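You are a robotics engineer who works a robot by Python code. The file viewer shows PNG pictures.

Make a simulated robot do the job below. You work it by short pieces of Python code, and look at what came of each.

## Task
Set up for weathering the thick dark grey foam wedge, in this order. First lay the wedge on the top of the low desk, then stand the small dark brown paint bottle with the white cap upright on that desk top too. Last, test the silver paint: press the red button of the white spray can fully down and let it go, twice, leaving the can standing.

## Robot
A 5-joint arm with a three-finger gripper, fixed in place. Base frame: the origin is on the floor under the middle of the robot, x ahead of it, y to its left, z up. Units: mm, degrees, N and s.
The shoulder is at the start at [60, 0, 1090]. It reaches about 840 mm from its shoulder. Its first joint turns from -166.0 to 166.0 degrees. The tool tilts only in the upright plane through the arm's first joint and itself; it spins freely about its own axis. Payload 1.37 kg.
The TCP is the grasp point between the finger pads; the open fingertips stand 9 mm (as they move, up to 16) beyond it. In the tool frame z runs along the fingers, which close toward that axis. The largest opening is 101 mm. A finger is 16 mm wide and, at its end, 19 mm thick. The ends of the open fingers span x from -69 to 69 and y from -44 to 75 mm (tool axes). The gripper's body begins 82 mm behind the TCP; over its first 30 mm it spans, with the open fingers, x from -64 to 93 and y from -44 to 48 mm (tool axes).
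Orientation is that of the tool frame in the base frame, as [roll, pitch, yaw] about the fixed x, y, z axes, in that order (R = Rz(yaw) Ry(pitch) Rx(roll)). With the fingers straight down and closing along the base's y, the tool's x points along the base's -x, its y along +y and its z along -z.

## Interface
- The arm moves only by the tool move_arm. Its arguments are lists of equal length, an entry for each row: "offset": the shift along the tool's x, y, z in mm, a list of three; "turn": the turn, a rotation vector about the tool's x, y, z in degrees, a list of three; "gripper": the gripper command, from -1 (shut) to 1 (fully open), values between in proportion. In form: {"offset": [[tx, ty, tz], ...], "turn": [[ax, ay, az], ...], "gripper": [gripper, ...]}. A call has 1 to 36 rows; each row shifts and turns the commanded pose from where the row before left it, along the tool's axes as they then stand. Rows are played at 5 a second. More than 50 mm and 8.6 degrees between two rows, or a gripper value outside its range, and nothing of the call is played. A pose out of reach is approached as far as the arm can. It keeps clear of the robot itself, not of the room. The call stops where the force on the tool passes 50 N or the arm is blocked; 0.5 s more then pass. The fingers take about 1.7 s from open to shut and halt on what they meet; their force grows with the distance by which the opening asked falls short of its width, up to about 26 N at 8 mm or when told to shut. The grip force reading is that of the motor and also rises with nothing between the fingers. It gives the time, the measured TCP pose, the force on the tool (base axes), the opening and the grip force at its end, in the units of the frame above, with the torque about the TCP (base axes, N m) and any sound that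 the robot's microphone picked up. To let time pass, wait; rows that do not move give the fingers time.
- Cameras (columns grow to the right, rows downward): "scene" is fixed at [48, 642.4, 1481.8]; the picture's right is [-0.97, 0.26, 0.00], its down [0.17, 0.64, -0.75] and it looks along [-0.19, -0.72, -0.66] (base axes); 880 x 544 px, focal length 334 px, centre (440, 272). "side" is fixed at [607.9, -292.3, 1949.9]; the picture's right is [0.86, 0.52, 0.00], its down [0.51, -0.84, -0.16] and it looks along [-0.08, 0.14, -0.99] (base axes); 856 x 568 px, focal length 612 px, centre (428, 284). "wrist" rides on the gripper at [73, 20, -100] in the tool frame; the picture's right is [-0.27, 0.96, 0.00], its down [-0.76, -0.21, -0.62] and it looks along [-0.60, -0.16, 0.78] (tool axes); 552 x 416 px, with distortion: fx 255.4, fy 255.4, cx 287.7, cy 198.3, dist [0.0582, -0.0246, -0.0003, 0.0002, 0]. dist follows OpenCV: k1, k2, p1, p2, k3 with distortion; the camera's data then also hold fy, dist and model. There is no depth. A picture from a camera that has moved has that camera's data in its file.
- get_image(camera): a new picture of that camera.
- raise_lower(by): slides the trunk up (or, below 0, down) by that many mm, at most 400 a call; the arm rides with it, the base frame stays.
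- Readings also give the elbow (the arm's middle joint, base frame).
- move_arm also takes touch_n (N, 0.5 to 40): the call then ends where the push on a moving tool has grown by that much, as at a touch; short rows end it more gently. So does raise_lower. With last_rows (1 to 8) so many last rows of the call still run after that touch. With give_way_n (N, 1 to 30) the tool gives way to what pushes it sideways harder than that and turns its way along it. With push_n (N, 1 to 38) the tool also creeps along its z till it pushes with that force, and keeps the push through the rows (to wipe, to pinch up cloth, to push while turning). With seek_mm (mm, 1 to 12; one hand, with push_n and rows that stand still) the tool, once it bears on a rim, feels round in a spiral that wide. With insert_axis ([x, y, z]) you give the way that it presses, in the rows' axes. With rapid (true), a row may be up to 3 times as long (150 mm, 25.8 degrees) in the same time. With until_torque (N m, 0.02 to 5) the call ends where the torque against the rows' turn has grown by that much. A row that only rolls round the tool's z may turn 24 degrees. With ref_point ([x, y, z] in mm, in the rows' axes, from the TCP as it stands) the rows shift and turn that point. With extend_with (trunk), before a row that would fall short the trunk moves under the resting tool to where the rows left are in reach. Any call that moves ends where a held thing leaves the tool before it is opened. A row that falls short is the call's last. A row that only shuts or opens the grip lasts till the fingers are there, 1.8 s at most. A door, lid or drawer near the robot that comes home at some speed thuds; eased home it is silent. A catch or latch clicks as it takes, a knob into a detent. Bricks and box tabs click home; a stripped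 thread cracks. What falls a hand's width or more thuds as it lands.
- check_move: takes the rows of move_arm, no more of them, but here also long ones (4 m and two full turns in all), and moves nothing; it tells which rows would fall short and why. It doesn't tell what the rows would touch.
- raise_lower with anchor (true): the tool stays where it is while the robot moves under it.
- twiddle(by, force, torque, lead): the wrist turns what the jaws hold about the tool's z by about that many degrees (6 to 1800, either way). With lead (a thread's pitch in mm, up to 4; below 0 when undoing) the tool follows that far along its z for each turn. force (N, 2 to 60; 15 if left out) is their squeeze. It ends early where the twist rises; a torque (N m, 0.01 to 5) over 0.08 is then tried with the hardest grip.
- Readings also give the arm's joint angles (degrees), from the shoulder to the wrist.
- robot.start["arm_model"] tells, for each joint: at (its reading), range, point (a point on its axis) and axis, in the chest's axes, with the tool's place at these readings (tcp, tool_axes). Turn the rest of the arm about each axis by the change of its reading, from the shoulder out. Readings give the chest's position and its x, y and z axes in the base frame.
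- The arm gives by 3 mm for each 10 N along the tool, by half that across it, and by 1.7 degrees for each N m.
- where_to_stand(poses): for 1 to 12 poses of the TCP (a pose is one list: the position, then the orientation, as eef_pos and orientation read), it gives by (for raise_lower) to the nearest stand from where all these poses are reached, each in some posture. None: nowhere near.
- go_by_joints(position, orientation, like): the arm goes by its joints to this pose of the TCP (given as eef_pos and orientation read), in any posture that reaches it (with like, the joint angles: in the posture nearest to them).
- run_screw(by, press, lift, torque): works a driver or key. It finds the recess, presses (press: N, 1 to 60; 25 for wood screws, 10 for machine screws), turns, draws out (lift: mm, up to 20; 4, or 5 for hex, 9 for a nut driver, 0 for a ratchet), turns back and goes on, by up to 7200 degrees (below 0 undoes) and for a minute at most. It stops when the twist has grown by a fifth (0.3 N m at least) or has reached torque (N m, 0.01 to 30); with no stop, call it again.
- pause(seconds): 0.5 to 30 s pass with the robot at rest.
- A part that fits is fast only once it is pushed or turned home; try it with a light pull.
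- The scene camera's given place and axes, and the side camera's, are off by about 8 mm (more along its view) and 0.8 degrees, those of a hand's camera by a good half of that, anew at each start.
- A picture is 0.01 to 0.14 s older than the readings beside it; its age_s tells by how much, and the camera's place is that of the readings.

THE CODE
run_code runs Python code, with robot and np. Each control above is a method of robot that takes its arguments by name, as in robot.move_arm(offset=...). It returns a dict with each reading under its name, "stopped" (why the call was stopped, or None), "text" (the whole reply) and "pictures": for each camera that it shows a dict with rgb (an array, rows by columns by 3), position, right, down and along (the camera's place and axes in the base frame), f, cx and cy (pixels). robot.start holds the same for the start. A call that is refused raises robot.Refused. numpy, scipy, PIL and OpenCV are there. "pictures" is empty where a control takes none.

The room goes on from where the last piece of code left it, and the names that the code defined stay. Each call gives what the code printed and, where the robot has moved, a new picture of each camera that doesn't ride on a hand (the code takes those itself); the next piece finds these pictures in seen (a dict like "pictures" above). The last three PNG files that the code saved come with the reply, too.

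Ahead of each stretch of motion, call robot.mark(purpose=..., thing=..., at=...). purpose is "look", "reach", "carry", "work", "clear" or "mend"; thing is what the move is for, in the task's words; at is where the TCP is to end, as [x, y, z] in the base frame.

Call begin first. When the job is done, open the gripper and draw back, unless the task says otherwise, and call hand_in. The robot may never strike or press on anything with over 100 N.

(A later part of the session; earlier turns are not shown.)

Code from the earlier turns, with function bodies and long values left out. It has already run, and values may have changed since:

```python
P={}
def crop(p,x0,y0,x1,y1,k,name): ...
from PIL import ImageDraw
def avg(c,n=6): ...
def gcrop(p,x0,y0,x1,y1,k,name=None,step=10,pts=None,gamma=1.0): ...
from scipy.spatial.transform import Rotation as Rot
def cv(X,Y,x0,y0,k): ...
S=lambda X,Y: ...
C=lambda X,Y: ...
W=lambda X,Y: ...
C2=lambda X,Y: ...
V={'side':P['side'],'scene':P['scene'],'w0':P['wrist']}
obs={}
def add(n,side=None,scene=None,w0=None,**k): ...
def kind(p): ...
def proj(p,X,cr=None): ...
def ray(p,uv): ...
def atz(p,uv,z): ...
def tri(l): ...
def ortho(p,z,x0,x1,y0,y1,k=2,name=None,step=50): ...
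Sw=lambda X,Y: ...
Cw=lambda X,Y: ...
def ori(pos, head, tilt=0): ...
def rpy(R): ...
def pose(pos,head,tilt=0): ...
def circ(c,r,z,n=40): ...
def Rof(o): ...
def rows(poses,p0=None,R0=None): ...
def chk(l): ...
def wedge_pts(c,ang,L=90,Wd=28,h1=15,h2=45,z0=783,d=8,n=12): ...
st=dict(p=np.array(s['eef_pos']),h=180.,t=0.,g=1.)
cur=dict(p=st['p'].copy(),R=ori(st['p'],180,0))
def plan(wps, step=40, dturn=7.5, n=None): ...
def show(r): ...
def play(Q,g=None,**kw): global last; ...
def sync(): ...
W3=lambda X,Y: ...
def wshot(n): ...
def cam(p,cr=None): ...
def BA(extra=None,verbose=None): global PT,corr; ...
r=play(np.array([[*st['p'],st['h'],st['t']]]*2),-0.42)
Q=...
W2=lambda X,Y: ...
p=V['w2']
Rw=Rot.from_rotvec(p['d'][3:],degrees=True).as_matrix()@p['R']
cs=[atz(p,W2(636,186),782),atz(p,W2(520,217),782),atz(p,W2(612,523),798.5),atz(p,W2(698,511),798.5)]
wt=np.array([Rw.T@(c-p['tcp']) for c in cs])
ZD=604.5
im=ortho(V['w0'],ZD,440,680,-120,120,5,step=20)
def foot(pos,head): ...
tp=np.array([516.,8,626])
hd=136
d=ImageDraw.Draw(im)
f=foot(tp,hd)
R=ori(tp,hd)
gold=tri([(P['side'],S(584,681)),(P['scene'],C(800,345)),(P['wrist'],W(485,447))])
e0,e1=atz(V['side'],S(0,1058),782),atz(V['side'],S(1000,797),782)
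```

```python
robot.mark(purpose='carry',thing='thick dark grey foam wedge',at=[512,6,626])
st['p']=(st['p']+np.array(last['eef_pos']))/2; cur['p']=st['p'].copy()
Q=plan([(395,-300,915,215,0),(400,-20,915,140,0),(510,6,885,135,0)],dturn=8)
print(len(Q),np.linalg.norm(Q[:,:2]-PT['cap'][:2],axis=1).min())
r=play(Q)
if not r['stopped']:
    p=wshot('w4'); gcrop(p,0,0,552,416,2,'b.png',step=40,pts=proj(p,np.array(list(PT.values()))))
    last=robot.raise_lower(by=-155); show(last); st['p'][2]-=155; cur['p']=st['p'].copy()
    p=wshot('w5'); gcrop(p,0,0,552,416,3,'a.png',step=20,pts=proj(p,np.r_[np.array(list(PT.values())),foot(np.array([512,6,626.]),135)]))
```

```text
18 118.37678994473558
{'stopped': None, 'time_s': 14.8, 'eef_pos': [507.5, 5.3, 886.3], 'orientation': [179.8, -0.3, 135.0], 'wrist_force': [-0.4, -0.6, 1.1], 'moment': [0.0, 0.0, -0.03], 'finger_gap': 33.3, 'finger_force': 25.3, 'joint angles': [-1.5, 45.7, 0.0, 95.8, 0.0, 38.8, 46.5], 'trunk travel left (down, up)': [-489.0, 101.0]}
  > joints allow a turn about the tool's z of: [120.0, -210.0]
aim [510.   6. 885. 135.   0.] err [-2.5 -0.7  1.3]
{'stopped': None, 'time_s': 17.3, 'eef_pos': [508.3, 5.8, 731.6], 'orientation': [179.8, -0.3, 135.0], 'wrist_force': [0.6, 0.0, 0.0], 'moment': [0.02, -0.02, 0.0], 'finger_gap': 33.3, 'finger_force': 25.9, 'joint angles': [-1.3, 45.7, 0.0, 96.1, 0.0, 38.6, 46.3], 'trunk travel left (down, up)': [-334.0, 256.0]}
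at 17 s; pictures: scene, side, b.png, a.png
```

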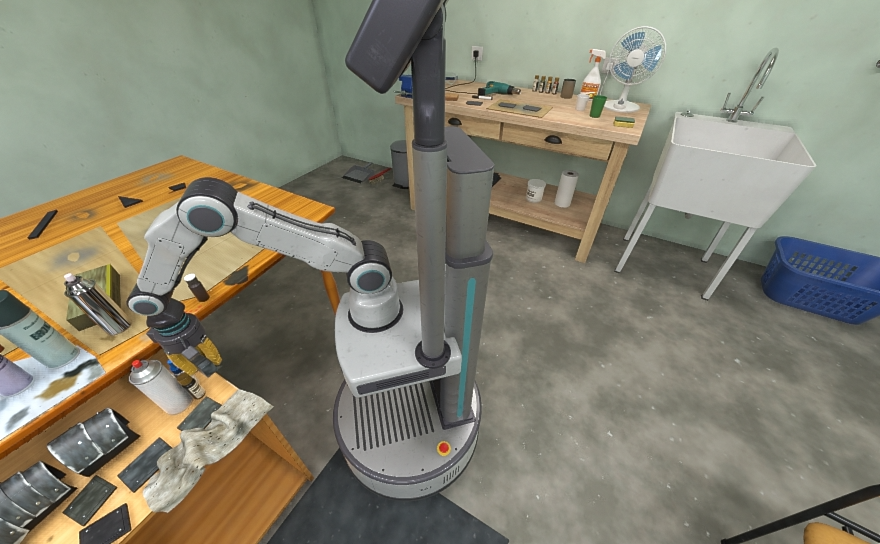

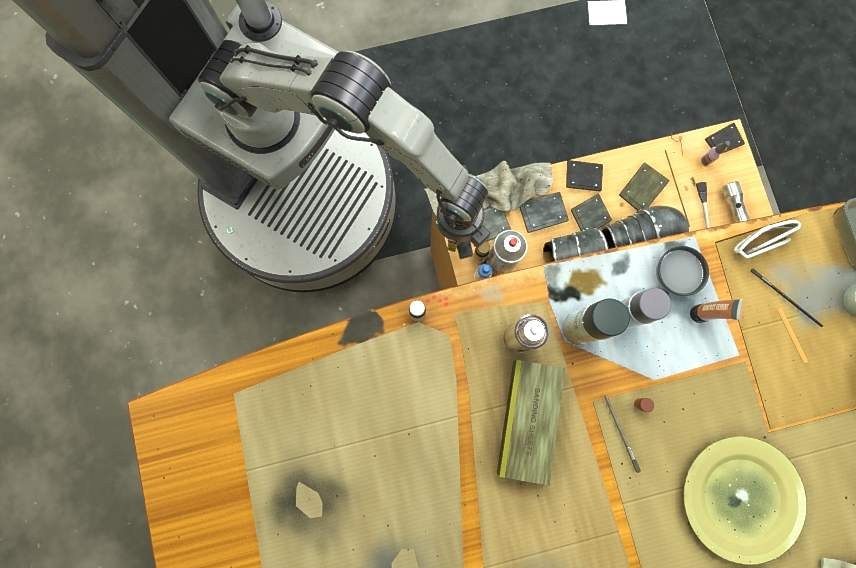

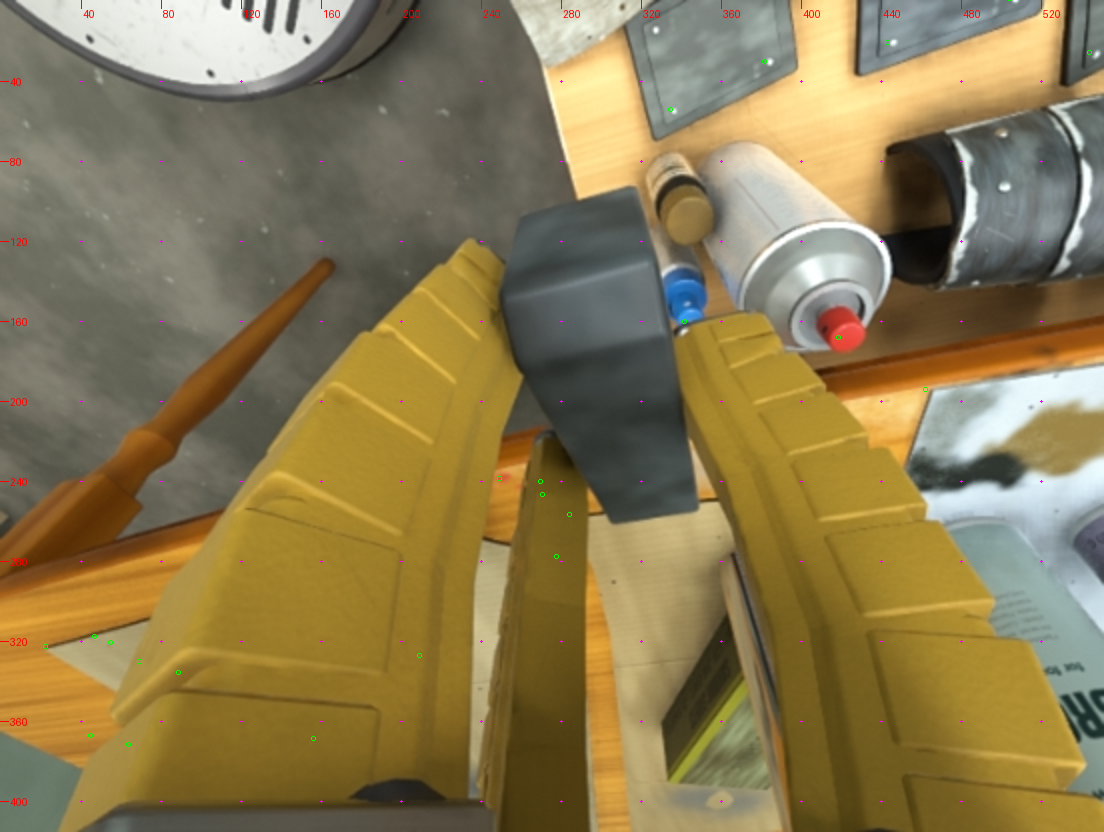

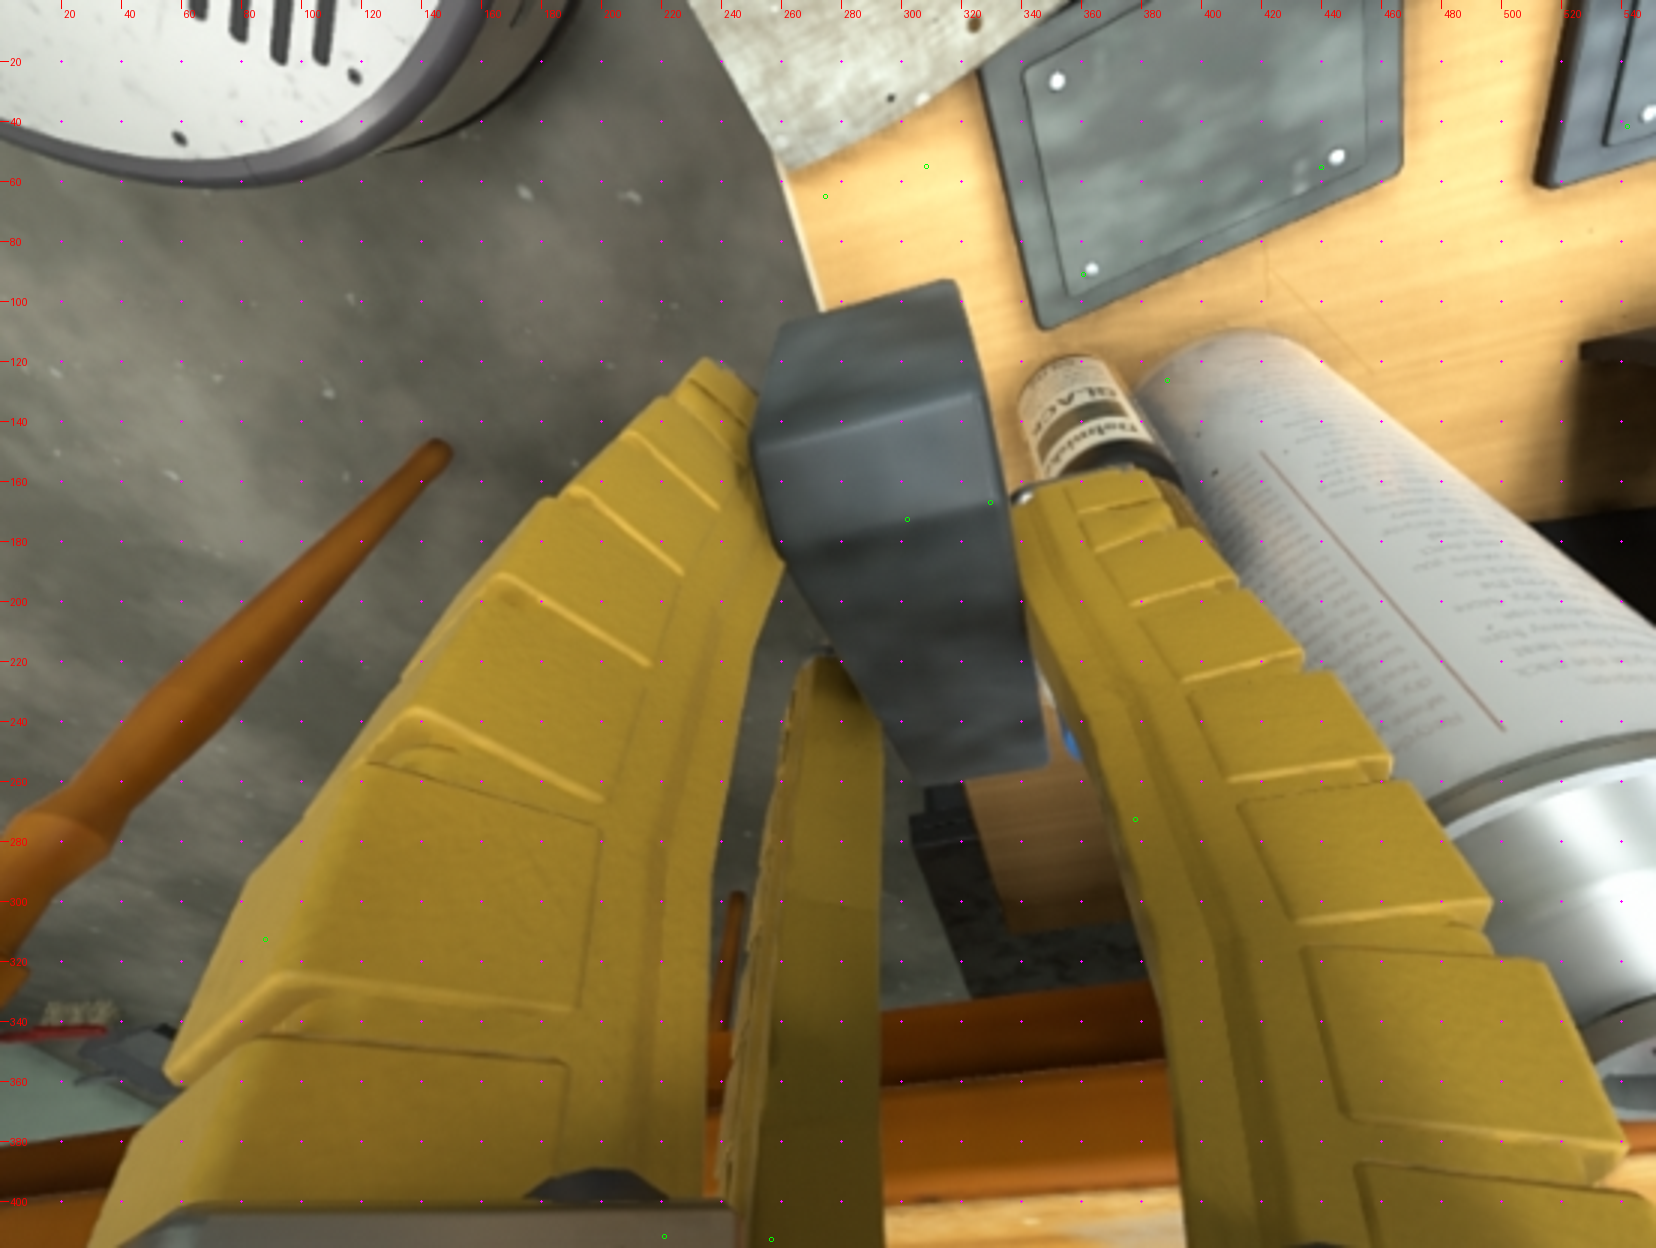

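```python
add('dA1',w4=W2(673.5,111),w5=W3(1092,269)); add('dA2',w4=W2(770,62),w5=W3(1338,157)); add('dB1',w4=W2(893,42.5),w5=W3(1649,114)); add('dC4',w4=W2(1096,54))
add('dA4',w0=W(582,222),w4=W2(656,30),w5=W3(1058,80)); add('button',w4=W2(845.5,337)); add('t2',w4=W2(931,391)); add('t6',w4=W2(46,647),w2=W2(960,211))
add('t10',w3=W2(702,182)); add('t11',w3=W2(736,177)); add('cap',w3=W2(656,762))
add('t13',w1=W3(902,62),w2=W2(599,98),w3=W2(548.5,101)); add('t14',w1=W3(188,430),w3=W2(135,289)); add('t15',w1=W3(187,251),w3=W2(110,170)); add('t16',w1=W3(913,642),w2=W2(617,553))
h=BA()
ZD=h[1]-6.5
gold=tri([(P['side'],S(584,681)),(P['scene'],C(800,345)),(P['wrist'],W(485,447)),(V['w4'],W2(688,220))]); print(gold)
def overlay(p,tp,hd,name,box=(440,680,-120,120),k=5,wedge=True,r0=18,r1=46):
    im=ortho(p,ZD,*box,k,step=20); d=ImageDraw.Draw(im); T=lambda q:[((x-box[0])*k,(box[3]-y)*k) for x,y,z in q]
    if wedge: d.polygon(T(foot(tp,hd)),outline=(0,0,255))
    else: d.polygon(T(circ(tp,15.5,0)),outline=(0,0,255))
    R=ori(tp,hd)
    for a in (90,210,330):
        e=np.array([np.cos(np.radians(a)),np.sin(np.radians(a)),0]); t=np.array([-e[1],e[0],0])
        d.polygon(T([tp+R@(e*r+t*w) for r,w in ((r0,-8),(r0,8),(r1,8),(r1,-8))]),outline=(255,0,0))
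    d.polygon(T(circ(tp,45,0)),outline=(0,0,0))
    d.polygon(T([tp+R@np.array([a,b,0]) for a,b in ((-44,-20),(-64,-20),(-64,20),(-44,20))]),outline=(0,0,0))
    d.polygon(T(circ(tp+R@[73,20,0],22,0)),outline=(0,0,0))
    for c,r_ in ((gold,15),(PT['blue'],16),(PT['button'],33)): d.polygon(T(circ(c,r_,0)),outline=(0,128,0))
    e0,e1=atz(V['side'],S(0,1058),h[0]),atz(V['side'],S(1540,680),h[0]); d.line(T((e0,e1)),fill=(0,128,0)); im.save(name)
overlay(V['w5'],np.array([512,6,630.]),135,'a.png')
```

```text
452.0099388139125 [782.17 613.19] {'side': array([-0.52,  1.82, -1.19,  0.06,  0.5 ,  0.35]), 'scene': array([-3.73, -0.89,  3.01, -0.02,  0.38,  0.24]), 'wrist': array([-3.16,  1.49,  2.84,  0.22, -0.53, -0.35])} {'w0': array([-0.15,  0.17, -0.01, -0.17,  0.18,  0.1 ]), 'w1': array([-0.49,  0.28, -0.35, -0.34, -0.04, -0.12]), 'w2': array([ 0.11,  0.26, -0.22, -0.25,  0.21, -0.16]), 'w3': array([ 0.51, -0.62,  1.05, -0.32,  0.29,  0.12]), 'w4': array([-0.21,  0.23, -0.05, -0.06,  0.19,  0.1 ]), 'w5': array([ 0.19, -0.37, -0.12, -0.33, -0.06, -0.03])}
dA1 [552.1  45.7 613. ] {'side': [0.0, 0.1], 'scene': [0.4, -1.0], 'w0': [-0.1, 0.2], 'w4': [0.2, -0.1], 'w5': [0.1, -0.1]}
dB1 [642.2 135.6 613.5] {'side': [0.1, -0.1], 'scene': [-0.2, 0.2], 'w0': [-0.0, -0.3], 'w4': [-0.0, 0.2], 'w5': [-0.0, -0.0]}
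button [619.6  25.7 803.2] {'side': [-0.1, 0.0], 'scene': [-0.3, 0.1], 'w0': [0.2, -0.1], 'w4': [-0.1, 0.0]}
blue [600.  -29.5 722.7] {'side': [0.1, -0.0], 'scene': [-0.3, 0.0], 'w0': [-0.2, -0.2]}
t2 [694.4  19.6 782.8] {'side': [0.2, 0.3], 'scene': [0.3, -0.1], 'w0': [-0.1, -0.2], 'w4': [0.1, -0.1]}
cap [ 531. -186.  865.] {'side': [-0.1, 0.1], 'scene': [0.3, 0.3], 'w1': [-0.1, 0.0], 'w3': [-0.0, 0.1]}
pw [ -82.  -207.1  255.4] {'side': [-0.2, -0.0], 'w1': [-0.1, 0.1]}
wk1 [ 371.7 -517.1  827.8] {'side': [-0.0, -0.2], 'scene': [-0.8, 0.1], 'w1': [0.0, -0.1]}
wk2 [ 397.7 -522.1  827.5] {'side': [-0.4, -0.3], 'scene': [-0.0, 0.3], 'w1': [-0.1, 0.0]}
wn1 [ 385.4 -438.8  799.3] {'side': [0.1, 0.1], 'w1': [0.0, 0.0]}
wn2 [ 412.3 -443.4  799.5] {'side': [0.2, 0.3], 'w1': [0.1, 0.0]}
t13 [ 375.7 -545.   765.6] {'w1': [0.5, 2.6], 'w2': [0.2, 0.2], 'w3': [-9.3, -66.6]}
[573.31  11.98 695.9 ]
at 17 s; pictures: a.png
```

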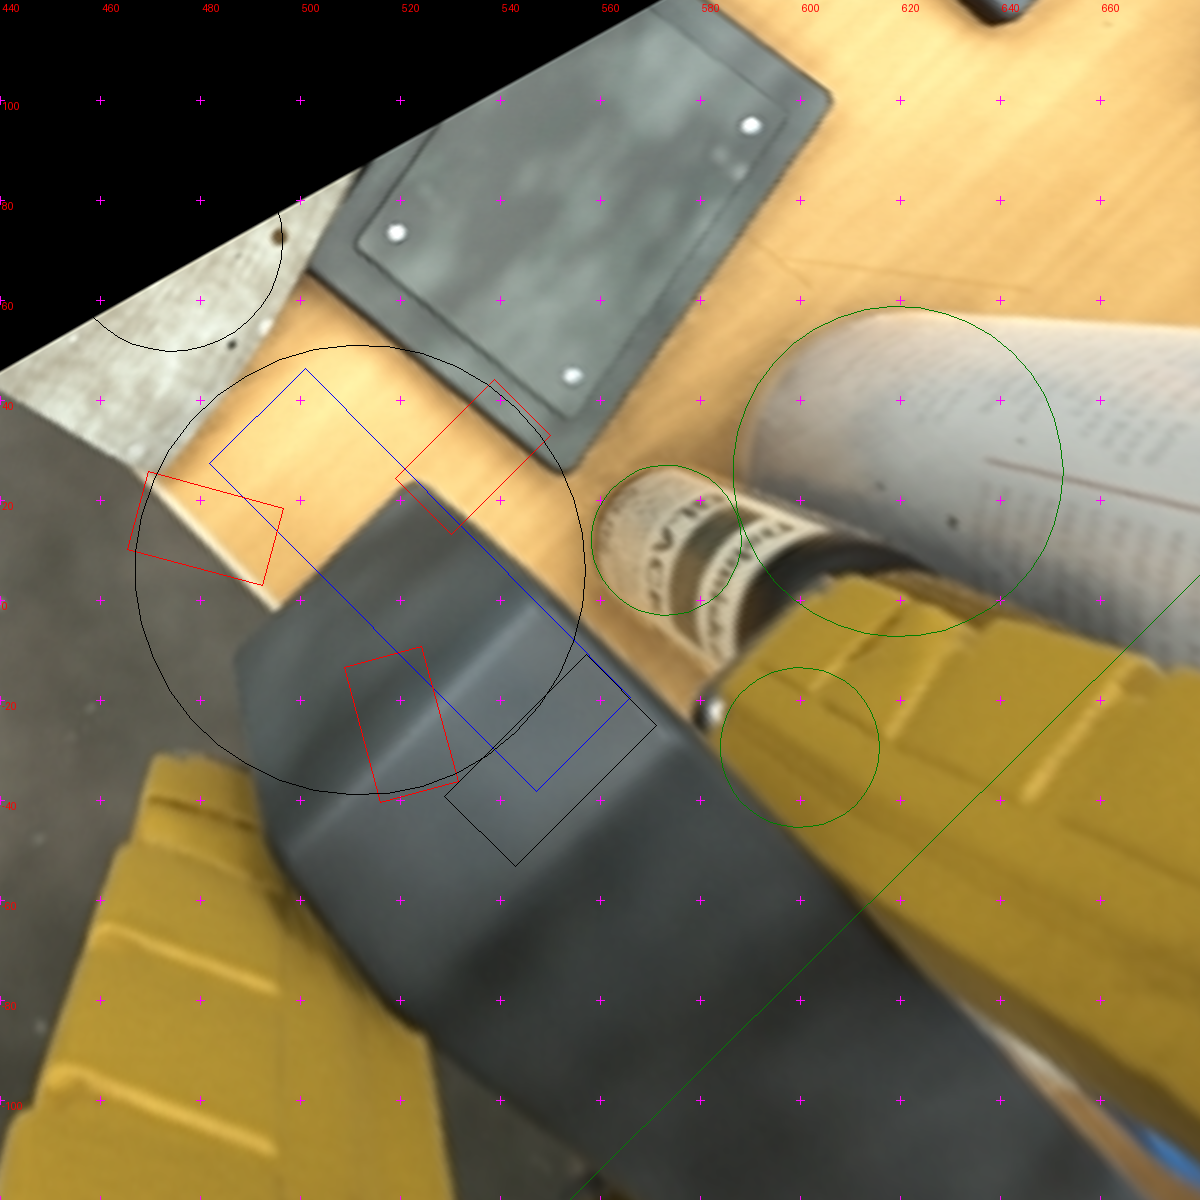

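```python
del obs['t13']['w3']; h=BA()
st['p']=np.array([508.2,5.6,731.2]); cur['p']=st['p'].copy()
robot.mark(purpose='carry',thing='thick dark grey foam wedge',at=[513,6,628])
r=play(plan([(513,6,700,135,0),(513,6,640,135,0)],step=25))
if not r['stopped']:
    r=play(np.array([[513,6,z,135,0] for z in np.arange(638,620,-2.)]),touch_n=2.5)
p=wshot('w6'); gcrop(p,0,0,552,416,2,'a.png',step=40)
```

```text
30.981471949583533 [782.14 613.03] {'side': array([ 0.72,  1.36, -3.01,  0.06,  0.45,  0.38]), 'scene': array([-3.75, -0.25,  1.38, -0.01,  0.43,  0.26]), 'wrist': array([-2.75,  0.6 ,  2.52,  0.09, -0.55, -0.33])} {'w0': array([-0.11,  0.19,  0.06, -0.16,  0.21,  0.14]), 'w1': array([-0.26, -0.03, -0.29, -0.27,  0.11, -0.05]), 'w2': array([ 0.32,  0.01, -0.03, -0.29,  0.24, -0.08]), 'w3': array([ 0.08,  0.03,  0.39, -0.26,  0.06, -0.09]), 'w4': array([-0.27,  0.19, -0.03,  0.01,  0.2 ,  0.1 ]), 'w5': array([ 0.2 , -0.39, -0.09, -0.33, -0.07, -0.02])}
dA1 [552.2  46.2 612.8] {'side': [0.1, 0.2], 'scene': [0.3, -1.0], 'w0': [-0.0, 0.1], 'w4': [0.2, -0.1], 'w5': [0.0, -0.1]}
dB1 [642.5 136.1 613.3] {'side': [0.1, -0.1], 'scene': [-0.2, 0.2], 'w0': [-0.0, -0.3], 'w4': [-0.1, 0.2], 'w5': [0.0, -0.0]}
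button [619.8  26.2 803. ] {'side': [-0.2, 0.0], 'scene': [-0.3, 0.2], 'w0': [0.2, -0.0], 'w4': [-0.1, 0.1]}
blue [600.1 -29.1 722.5] {'side': [0.1, -0.0], 'scene': [-0.3, 0.0], 'w0': [-0.2, -0.2]}
t2 [694.6  20.1 782.6] {'side': [0.2, 0.2], 'scene': [0.3, -0.0], 'w0': [-0.1, -0.1], 'w4': [0.1, -0.0]}
cap [ 531.1 -185.7  865.4] {'side': [-0.1, 0.1], 'scene': [0.1, 0.2], 'w1': [-0.3, 0.0], 'w3': [0.2, 0.0]}
pw [ -81.9 -207.4  259.4] {'side': [-0.3, -0.0], 'w1': [-0.2, 0.1]}
wk1 [ 371.3 -517.7  827.2] {'side': [-0.0, -0.1], 'scene': [-0.7, 0.1], 'w1': [0.0, -0.0]}
wk2 [ 397.3 -522.7  827. ] {'side': [-0.4, -0.2], 'scene': [0.0, 0.3], 'w1': [-0.1, 0.0]}
wn1 [ 385.  -439.   798.9] {'side': [0.1, 0.1], 'w1': [0.0, 0.0]}
wn2 [ 411.9 -443.6  799. ] {'side': [0.2, 0.3], 'w1': [0.1, 0.0]}
{'stopped': None, 'time_s': 18.7, 'eef_pos': [513.2, 4.6, 639.8], 'orientation': [179.8, -0.3, 135.0], 'wrist_force': [0.2, -0.2, 0.2], 'moment': [-0.03, -0.01, 0.0], 'finger_gap': 33.3, 'finger_force': 25.2, 'joint angles': [-1.2, 58.1, 0.0, 93.6, 0.0, 28.7, 46.2], 'trunk travel left (down, up)': [-334.0, 256.0]}
  > joints allow a turn about the tool's z of: [120.0, -210.0]
aim [513.   6. 640. 135.   0.] err [ 0.2 -1.4 -0.2]
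{'stopped': "stopped in row 9: the force on the tool changed by as much as was asked; the commanded pose now lies on the row's line, as far along as the tool got", 'time_s': 21.3, 'eef_pos': [513.9, 6.1, 623.1], 'orientation': [179.8, -0.3, 135.0], 'wrist_force': [-0.7, 0.4, 1.3], 'moment': [0.05, 0.02, -0.01], 'finger_gap': 33.3, 'finger_force': 24.9, 'joint angles': [-1.3, 60.4, 0.0, 92.8, 0.0, 27.3, 46.3], 'trunk travel left (down, up)': [-335.0, 255.0]}
  > joints allow a turn about the tool's z of: [120.0, -210.0]
  > stopped in row 9: the force on the tool changed by as much as was asked; the commanded pose now lies on the row's line, as far along as the tool got
aim [513.   6. 622. 135.   0.] err [0.9 0.1 1.1]
at 21 s; pictures: scene, side, a.png
```

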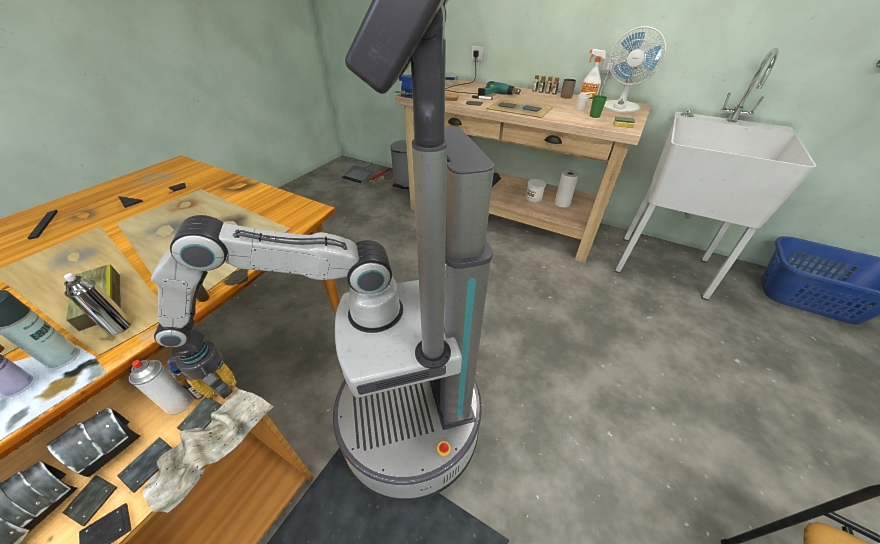

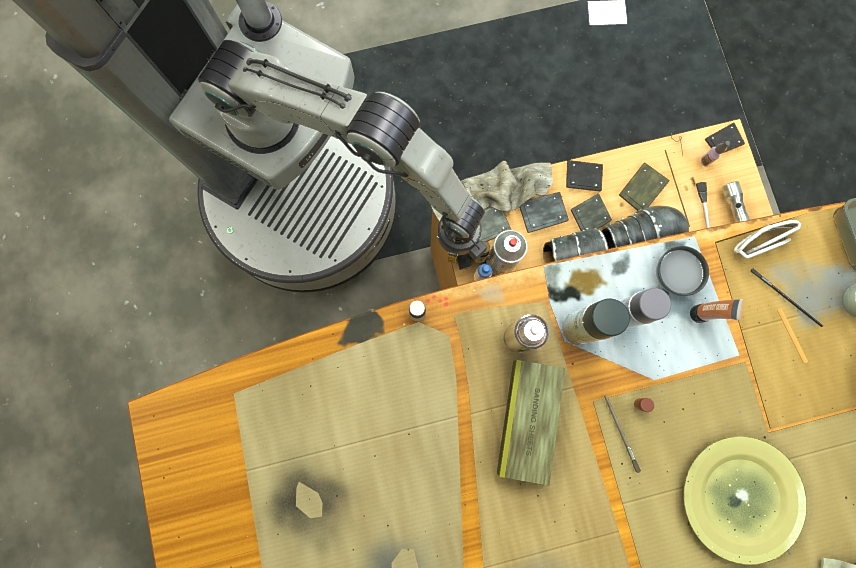

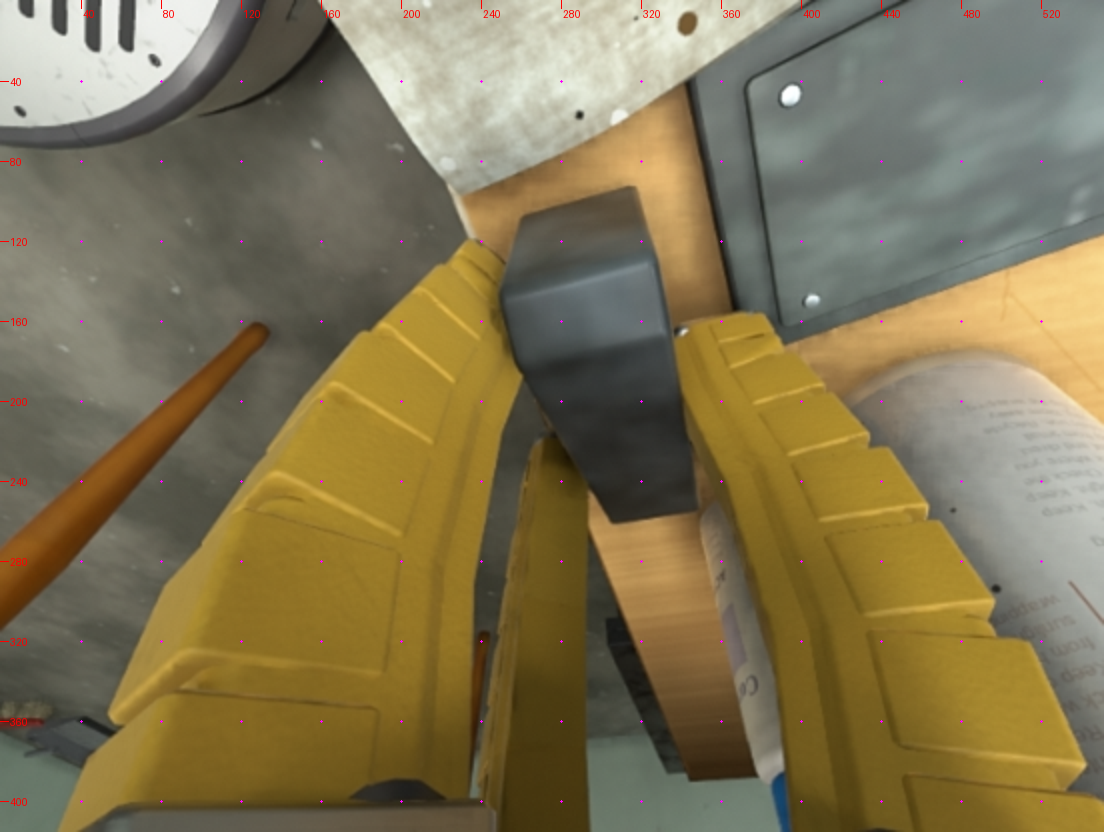

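```python
st['p']=np.array([513.5,6,623.]); cur['p']=st['p'].copy()
robot.mark(purpose='clear',thing='thick dark grey foam wedge',at=[512,6,720])
r=play(np.array([[513.5,6,623,135,0]]),0.0)
r=play(plan([(513.5,6,680,135,0),(511,5,720,135,0)],step=30))
p=wshot('w7'); gcrop(p,0,0,552,416,2,'a.png',step=40)
```

```text
{'stopped': None, 'time_s': 22.0, 'eef_pos': [513.9, 6.3, 622.6], 'orientation': [179.8, -0.3, 135.0], 'wrist_force': [0.8, 0.3, -0.2], 'moment': [0.03, 0.0, 0.03], 'finger_gap': 49.7, 'finger_force': 2.9, 'joint angles': [-1.3, 60.5, 0.0, 92.7, 0.0, 27.4, 46.3], 'trunk travel left (down, up)': [-335.0, 255.0]}
  > mean force: [-0.34, -0.58, 0.73]
  > joints allow a turn about the tool's z of: [120.0, -210.0]
aim [513.5   6.  623.  135.    0. ] err [ 0.4  0.3 -0.4]
{'stopped': None, 'time_s': 23.5, 'eef_pos': [510.0, 4.8, 721.7], 'orientation': [179.7, -0.2, 134.9], 'wrist_force': [-0.1, -0.4, 1.5], 'moment': [0.0, 0.0, -0.01], 'finger_gap': 49.7, 'finger_force': 3.1, 'joint angles': [-1.2, 47.1, 0.0, 95.9, 0.0, 37.5, 46.2], 'trunk travel left (down, up)': [-335.0, 255.0]}
  > joints allow a turn about the tool's z of: [120.0, -210.0]
aim [511.   5. 720. 135.   0.] err [-1.  -0.2  1.7]
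at 24 s; pictures: scene, side, a.png
```

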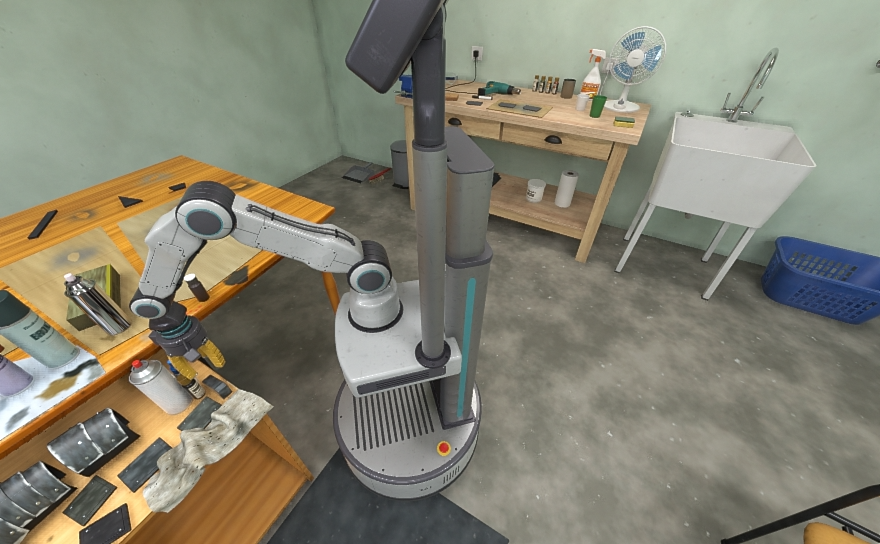

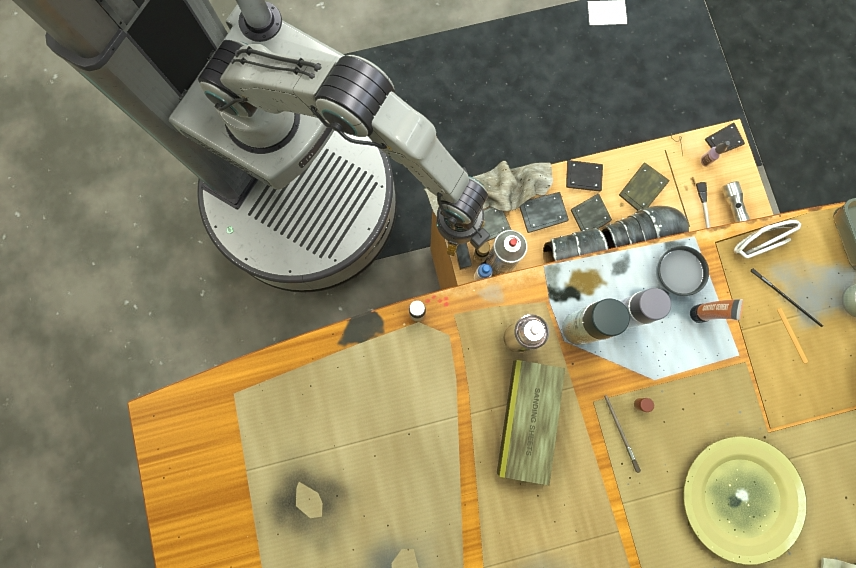

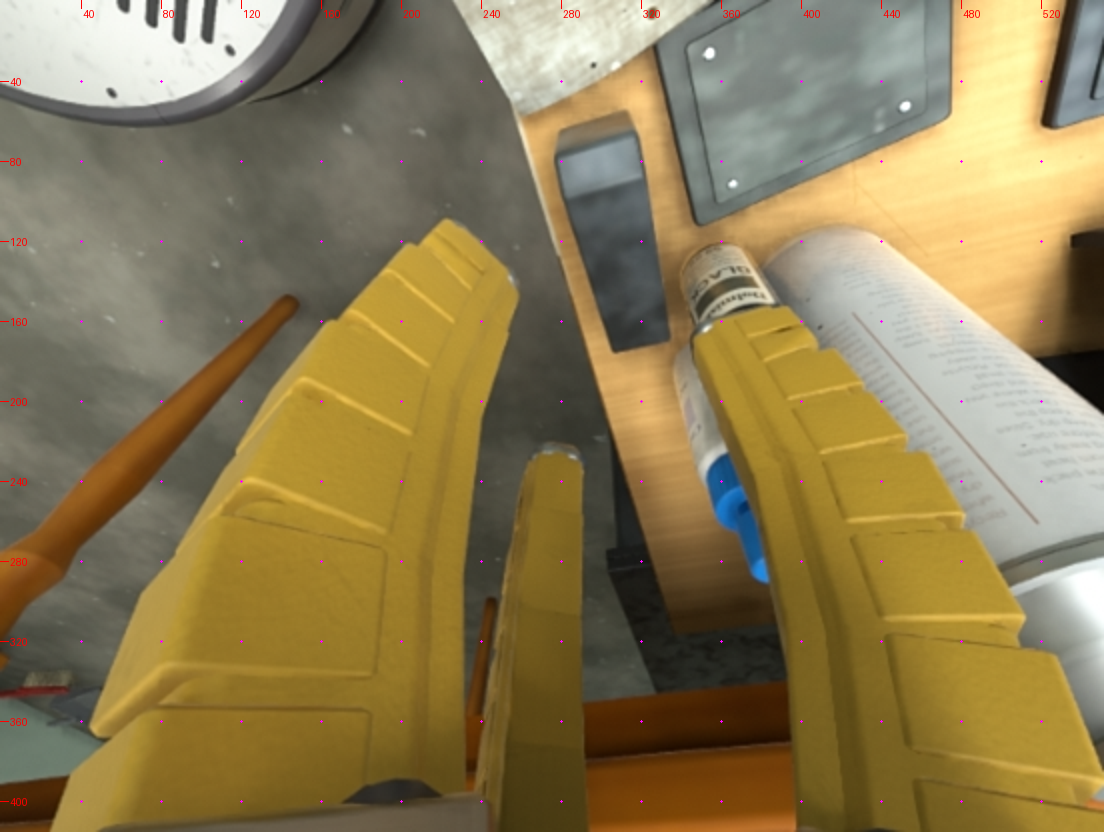

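```python
robot.mark(purpose='reach',thing='small dark brown paint bottle with the white cap',at=[531,-186,860])
st['p']=np.array([510.3,5,721.]); cur['p']=st['p'].copy()
Q=plan([(500,5,900,134,0),(520,-110,970,131,1),(531,-185.7,905,130,1.5)])
print(Q.round())
r=play(Q,np.linspace(0,0.25,len(Q)))
p=wshot('w8'); gcrop(p,170,60,420,300,5,'a.png',step=20,pts=proj(p,np.r_[circ(PT['cap'],13,865.4),circ(PT['cap'],15,782),circ(PT['cap'],15,840)]))
```

```text
[[ 510.    5.  734.  135.    0.]
 [ 509.    3.  759.  135.    0.]
 [ 508.   -3.  796.  134.    0.]
 [ 508.  -13.  832.  134.    0.]
 [ 509.  -29.  866.  133.    0.]
 [ 511.  -52.  895.  133.    0.]
 [ 515.  -82.  918.  132.    1.]
 [ 521. -117.  929.  131.    1.]
 [ 526. -154.  924.  130.    1.]
 [ 530. -176.  913.  130.    1.]
 [ 531. -186.  905.  130.    2.]]
{'stopped': None, 'time_s': 26.2, 'eef_pos': [528.5, -186.2, 904.0], 'orientation': [178.9, 0.9, 130.1], 'wrist_force': [0.3, 0.5, -0.2], 'moment': [-0.01, 0.02, 0.0], 'finger_gap': 59.7, 'finger_force': 2.2, 'joint angles': [20.7, 39.2, 0.0, 66.9, 0.0, 72.9, 29.2], 'trunk travel left (down, up)': [-335.0, 255.0]}
  > joints allow a turn about the tool's z of: [140.0, -200.0]
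aim [ 531.  -185.7  905.   130.     1.5] err [-2.5 -0.5 -1. ]
at 26 s; pictures: scene, side, a.png
```

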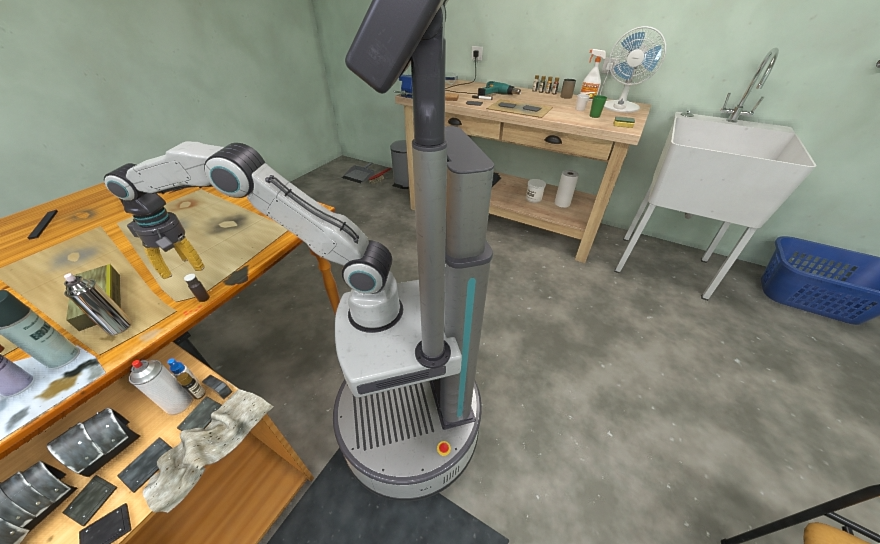

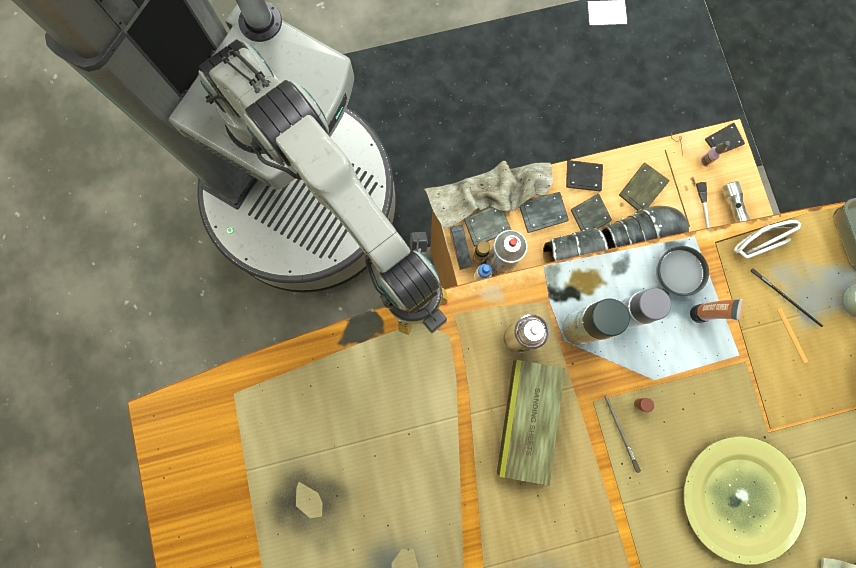

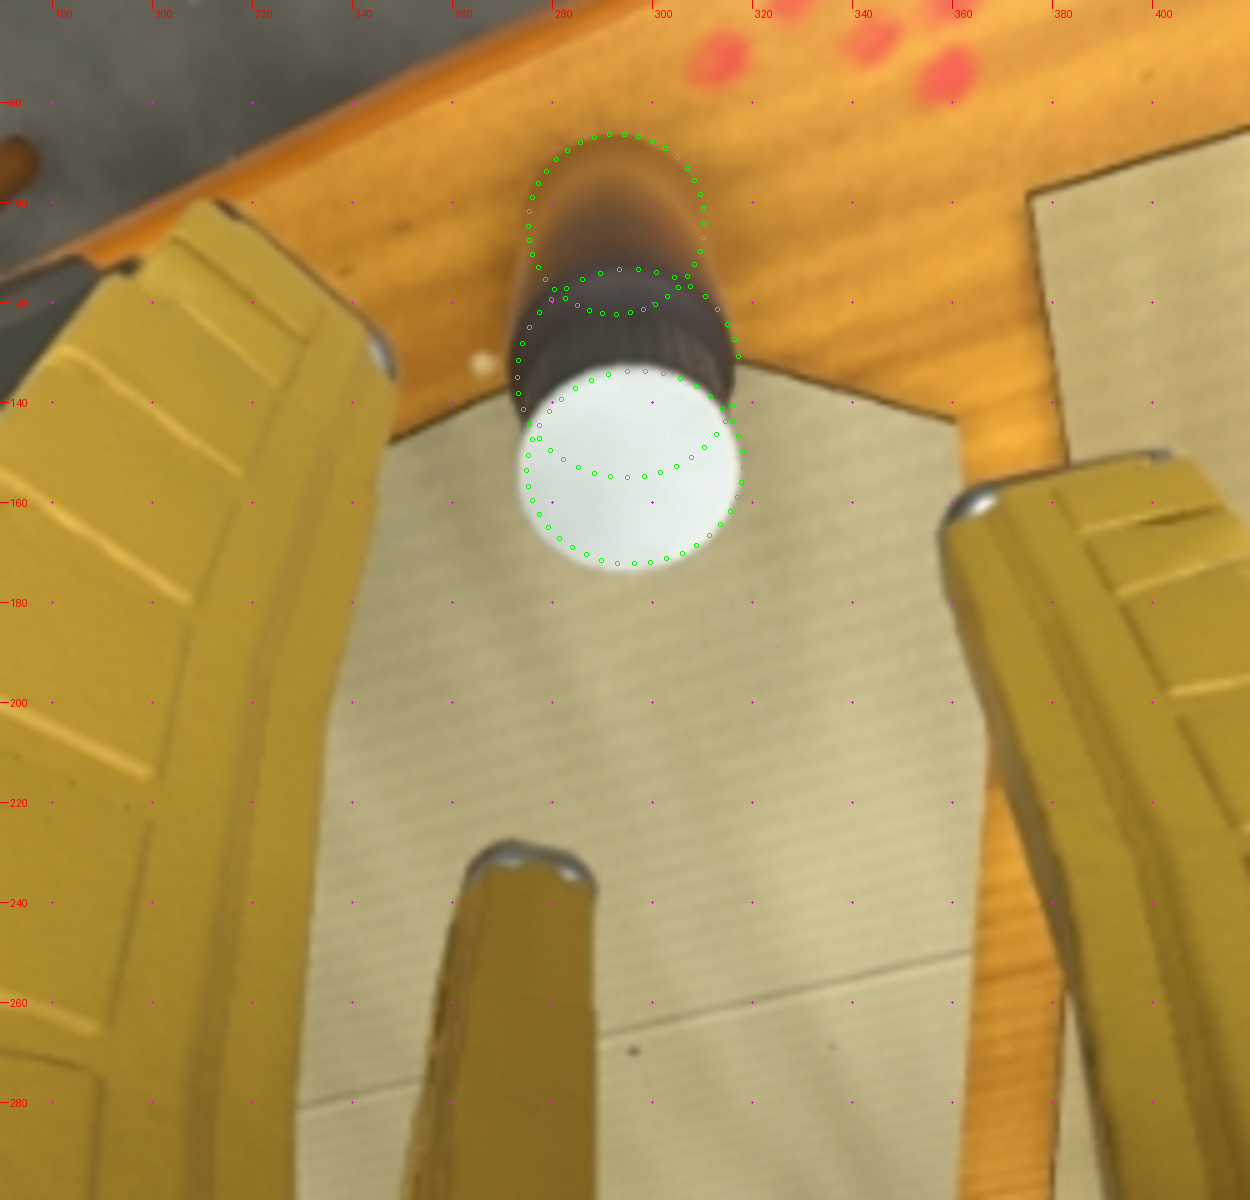

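```python
W5=lambda X,Y:cv(X,Y,170,60,5)
add('cap',w8=W5(628,467)); add('t3',w8=W5(948,75)); add('t1',w8=W5(1029,194)); add('t7',w8=W5(958,423))
add('dA1',w6=W2(812,300.5),w7=W2(732.5,184)); add('dA4',w6=W2(791,95),w7=W2(709.5,53)); add('dA2',w7=W2(905.5,106))
h=BA(); c=PT['cap']
st['p']=np.array([528.9,-186.1,904.2]); cur['p']=st['p'].copy()
Q=plan([(c[0],c[1],885,130,1.5),(c[0],c[1],862,130,1.5)],step=18)
r=play(Q,np.linspace(0.18,-0.1,len(Q)))
p=wshot('w9'); gcrop(p,170,60,420,300,4,'a.png',step=20,pts=proj(p,np.r_[circ(PT['cap'],13.5,865.4),circ(PT['cap'],15,782),circ(PT['cap'],13.5,847)]))
```

```text
37.847060050392784 [781.27 611.66] {'side': array([ 1.4 ,  1.37, -3.17,  0.07,  0.41,  0.4 ]), 'scene': array([-3.21,  0.16,  0.5 , -0.  ,  0.46,  0.23]), 'wrist': array([-2.02,  0.6 ,  2.68,  0.29, -0.63, -0.37])} {'w0': array([-0.07,  0.15,  0.16, -0.13,  0.11,  0.12]), 'w1': array([-0.29,  0.05, -0.28, -0.24,  0.11, -0.04]), 'w2': array([ 0.29, -0.14, -0.07, -0.3 ,  0.23, -0.08]), 'w3': array([ 0.09,  0.1 ,  0.39, -0.24,  0.05, -0.06]), 'w4': array([-0.4 ,  0.07, -0.15, -0.05,  0.22,  0.08]), 'w5': array([-0.23, -0.45, -0.18, -0.36,  0.08, -0.02]), 'w6': array([ 0.54, -0.49,  0.1 , -0.17, -0.06, -0.04]), 'w7': array([-0.03,  0.59, -0.04, -0.03,  0.06,  0.06]), 'w8': array([ 0.08,  0.13,  0.07, -0.2 ,  0.01, -0.03])}
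dA1 [551.7  46.7 611.4] {'side': [0.1, 0.2], 'scene': [0.4, -0.9], 'w0': [-0.1, 0.1], 'w4': [0.1, 0.0], 'w5': [-0.1, -0.1], 'w6': [0.1, -0.1], 'w7': [0.1, 0.0]}
dB1 [642.  136.8 611.9] {'side': [0.1, -0.1], 'scene': [-0.2, 0.2], 'w0': [0.0, -0.3], 'w4': [-0.1, 0.2], 'w5': [0.0, 0.0]}
button [619.5  26.7 802.3] {'side': [-0.1, 0.0], 'scene': [-0.4, 0.1], 'w0': [0.2, 0.0], 'w4': [-0.2, 0.0]}
blue [599.7 -28.7 721.4] {'side': [0.1, -0.0], 'scene': [-0.3, 0.0], 'w0': [-0.2, -0.2]}
t2 [694.3  20.5 781.7] {'side': [0.1, 0.2], 'scene': [0.3, -0.1], 'w0': [-0.1, -0.1], 'w4': [0.2, -0.0]}
cap [ 530.7 -185.2  863.9] {'side': [-0.0, -0.0], 'scene': [0.2, 0.5], 'w1': [-0.2, 0.0], 'w3': [0.2, 0.0], 'w8': [0.0, 0.1]}
pw [ -85.5 -206.8  253.3] {'side': [-0.3, -0.0], 'w1': [-0.2, 0.1]}
wk1 [ 370.7 -517.6  826.6] {'side': [-0.0, -0.1], 'scene': [-0.7, 0.1], 'w1': [0.0, -0.1]}
wk2 [ 396.7 -522.6  826.3] {'side': [-0.4, -0.2], 'scene': [-0.0, 0.3], 'w1': [-0.1, 0.0]}
wn1 [ 384.4 -438.9  798.1] {'side': [0.1, 0.1], 'w1': [0.0, 0.0]}
wn2 [ 411.3 -443.5  798.2] {'side': [0.2, 0.3], 'w1': [0.1, 0.0]}
{'stopped': None, 'time_s': 27.6, 'eef_pos': [532.2, -185.0, 862.0], 'orientation': [178.8, 1.0, 130.0], 'wrist_force': [-0.7, 0.6, 0.2], 'moment': [0.03, 0.04, 0.03], 'finger_gap': 44.3, 'finger_force': 3.0, 'joint angles': [20.4, 41.8, 0.0, 71.6, 0.0, 65.4, 29.5], 'trunk travel left (down, up)': [-335.0, 255.0]}
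  > joints allow a turn about the tool's z of: [140.0, -200.0]
aim [ 530.66 -185.19  862.    130.      1.5 ] err [1.54 0.19 0.  ]
at 28 s; pictures: scene, side, a.png
```

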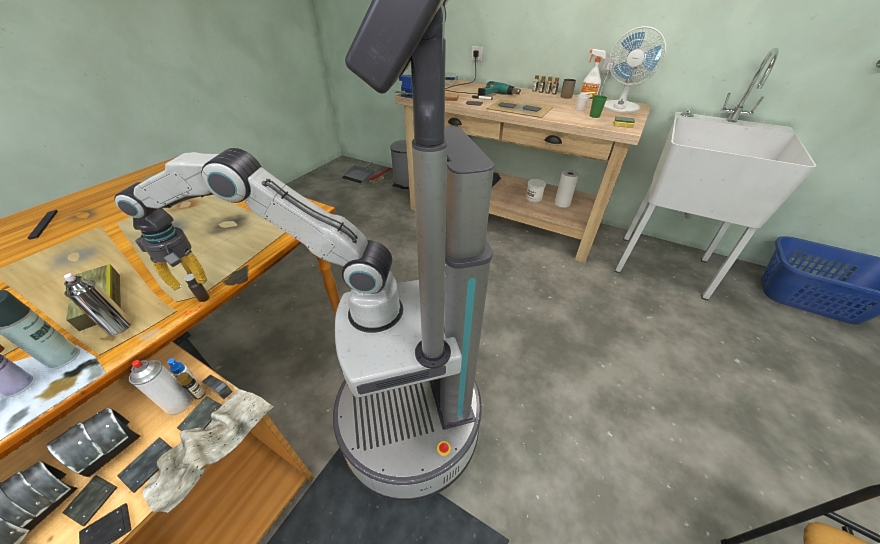

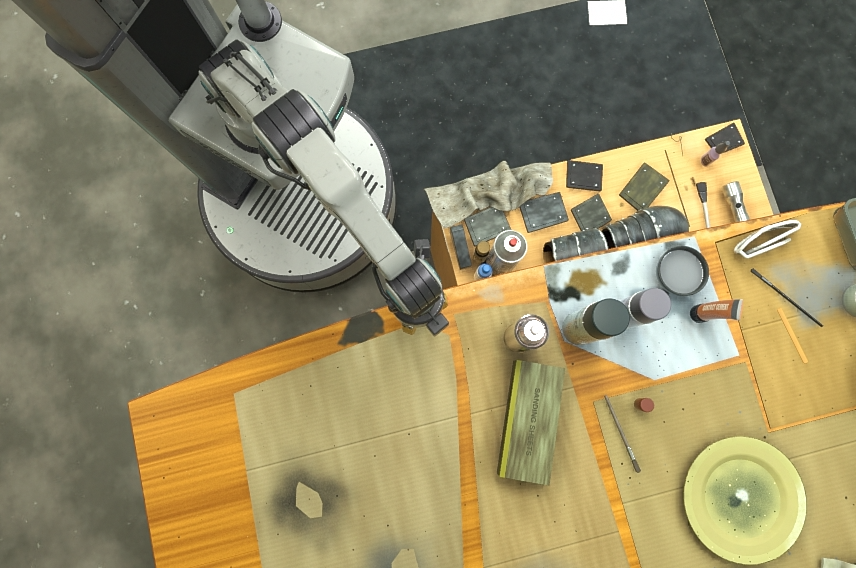

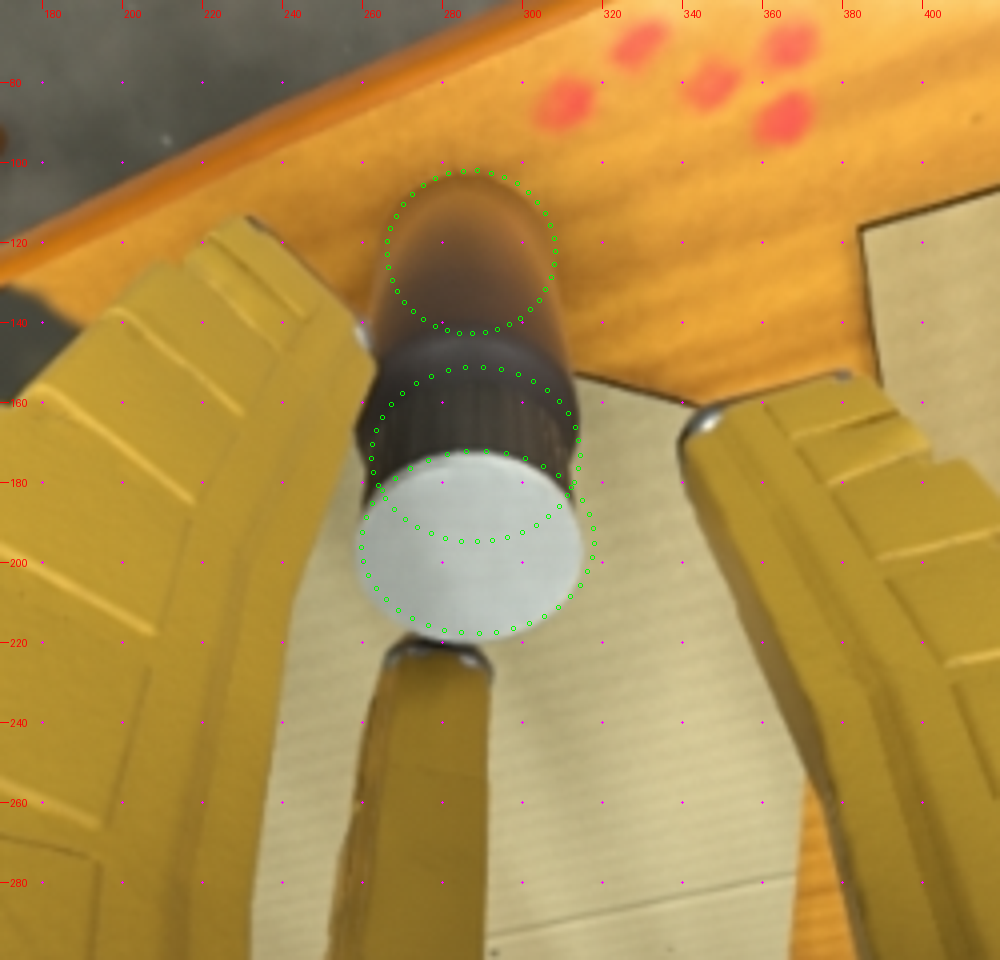

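```python
def tool2base(p,q):
    D=Rot.from_rotvec(p['d'][3:],degrees=True).as_matrix(); return (D@p['R']@np.array(q,float).T).T+p['tcp']+p['d'][:3]
def tips(r,z):
    o=[[0,0,z]]
    for a in (90,210,330):
        e=np.array([np.cos(np.radians(a)),np.sin(np.radians(a)),0]); t=np.array([-e[1],e[0],0])
        o+=[e*r+t*w+[0,0,z] for w in np.linspace(-8,8,7)]+[e*(r+d)+t*w+[0,0,z] for w in (-8,8) for d in np.linspace(0,19,6)]
    return np.array(o)
p=V['w9']; gcrop(p,200,90,400,260,6,'a.png',step=20,pts=proj(p,tool2base(p,tips(22,14))))
print(atz(p,cv(469,546,170,60,4),864.5))
```

```text
[ 529.83 -185.88  864.5 ]
at 28 s; pictures: a.png
```

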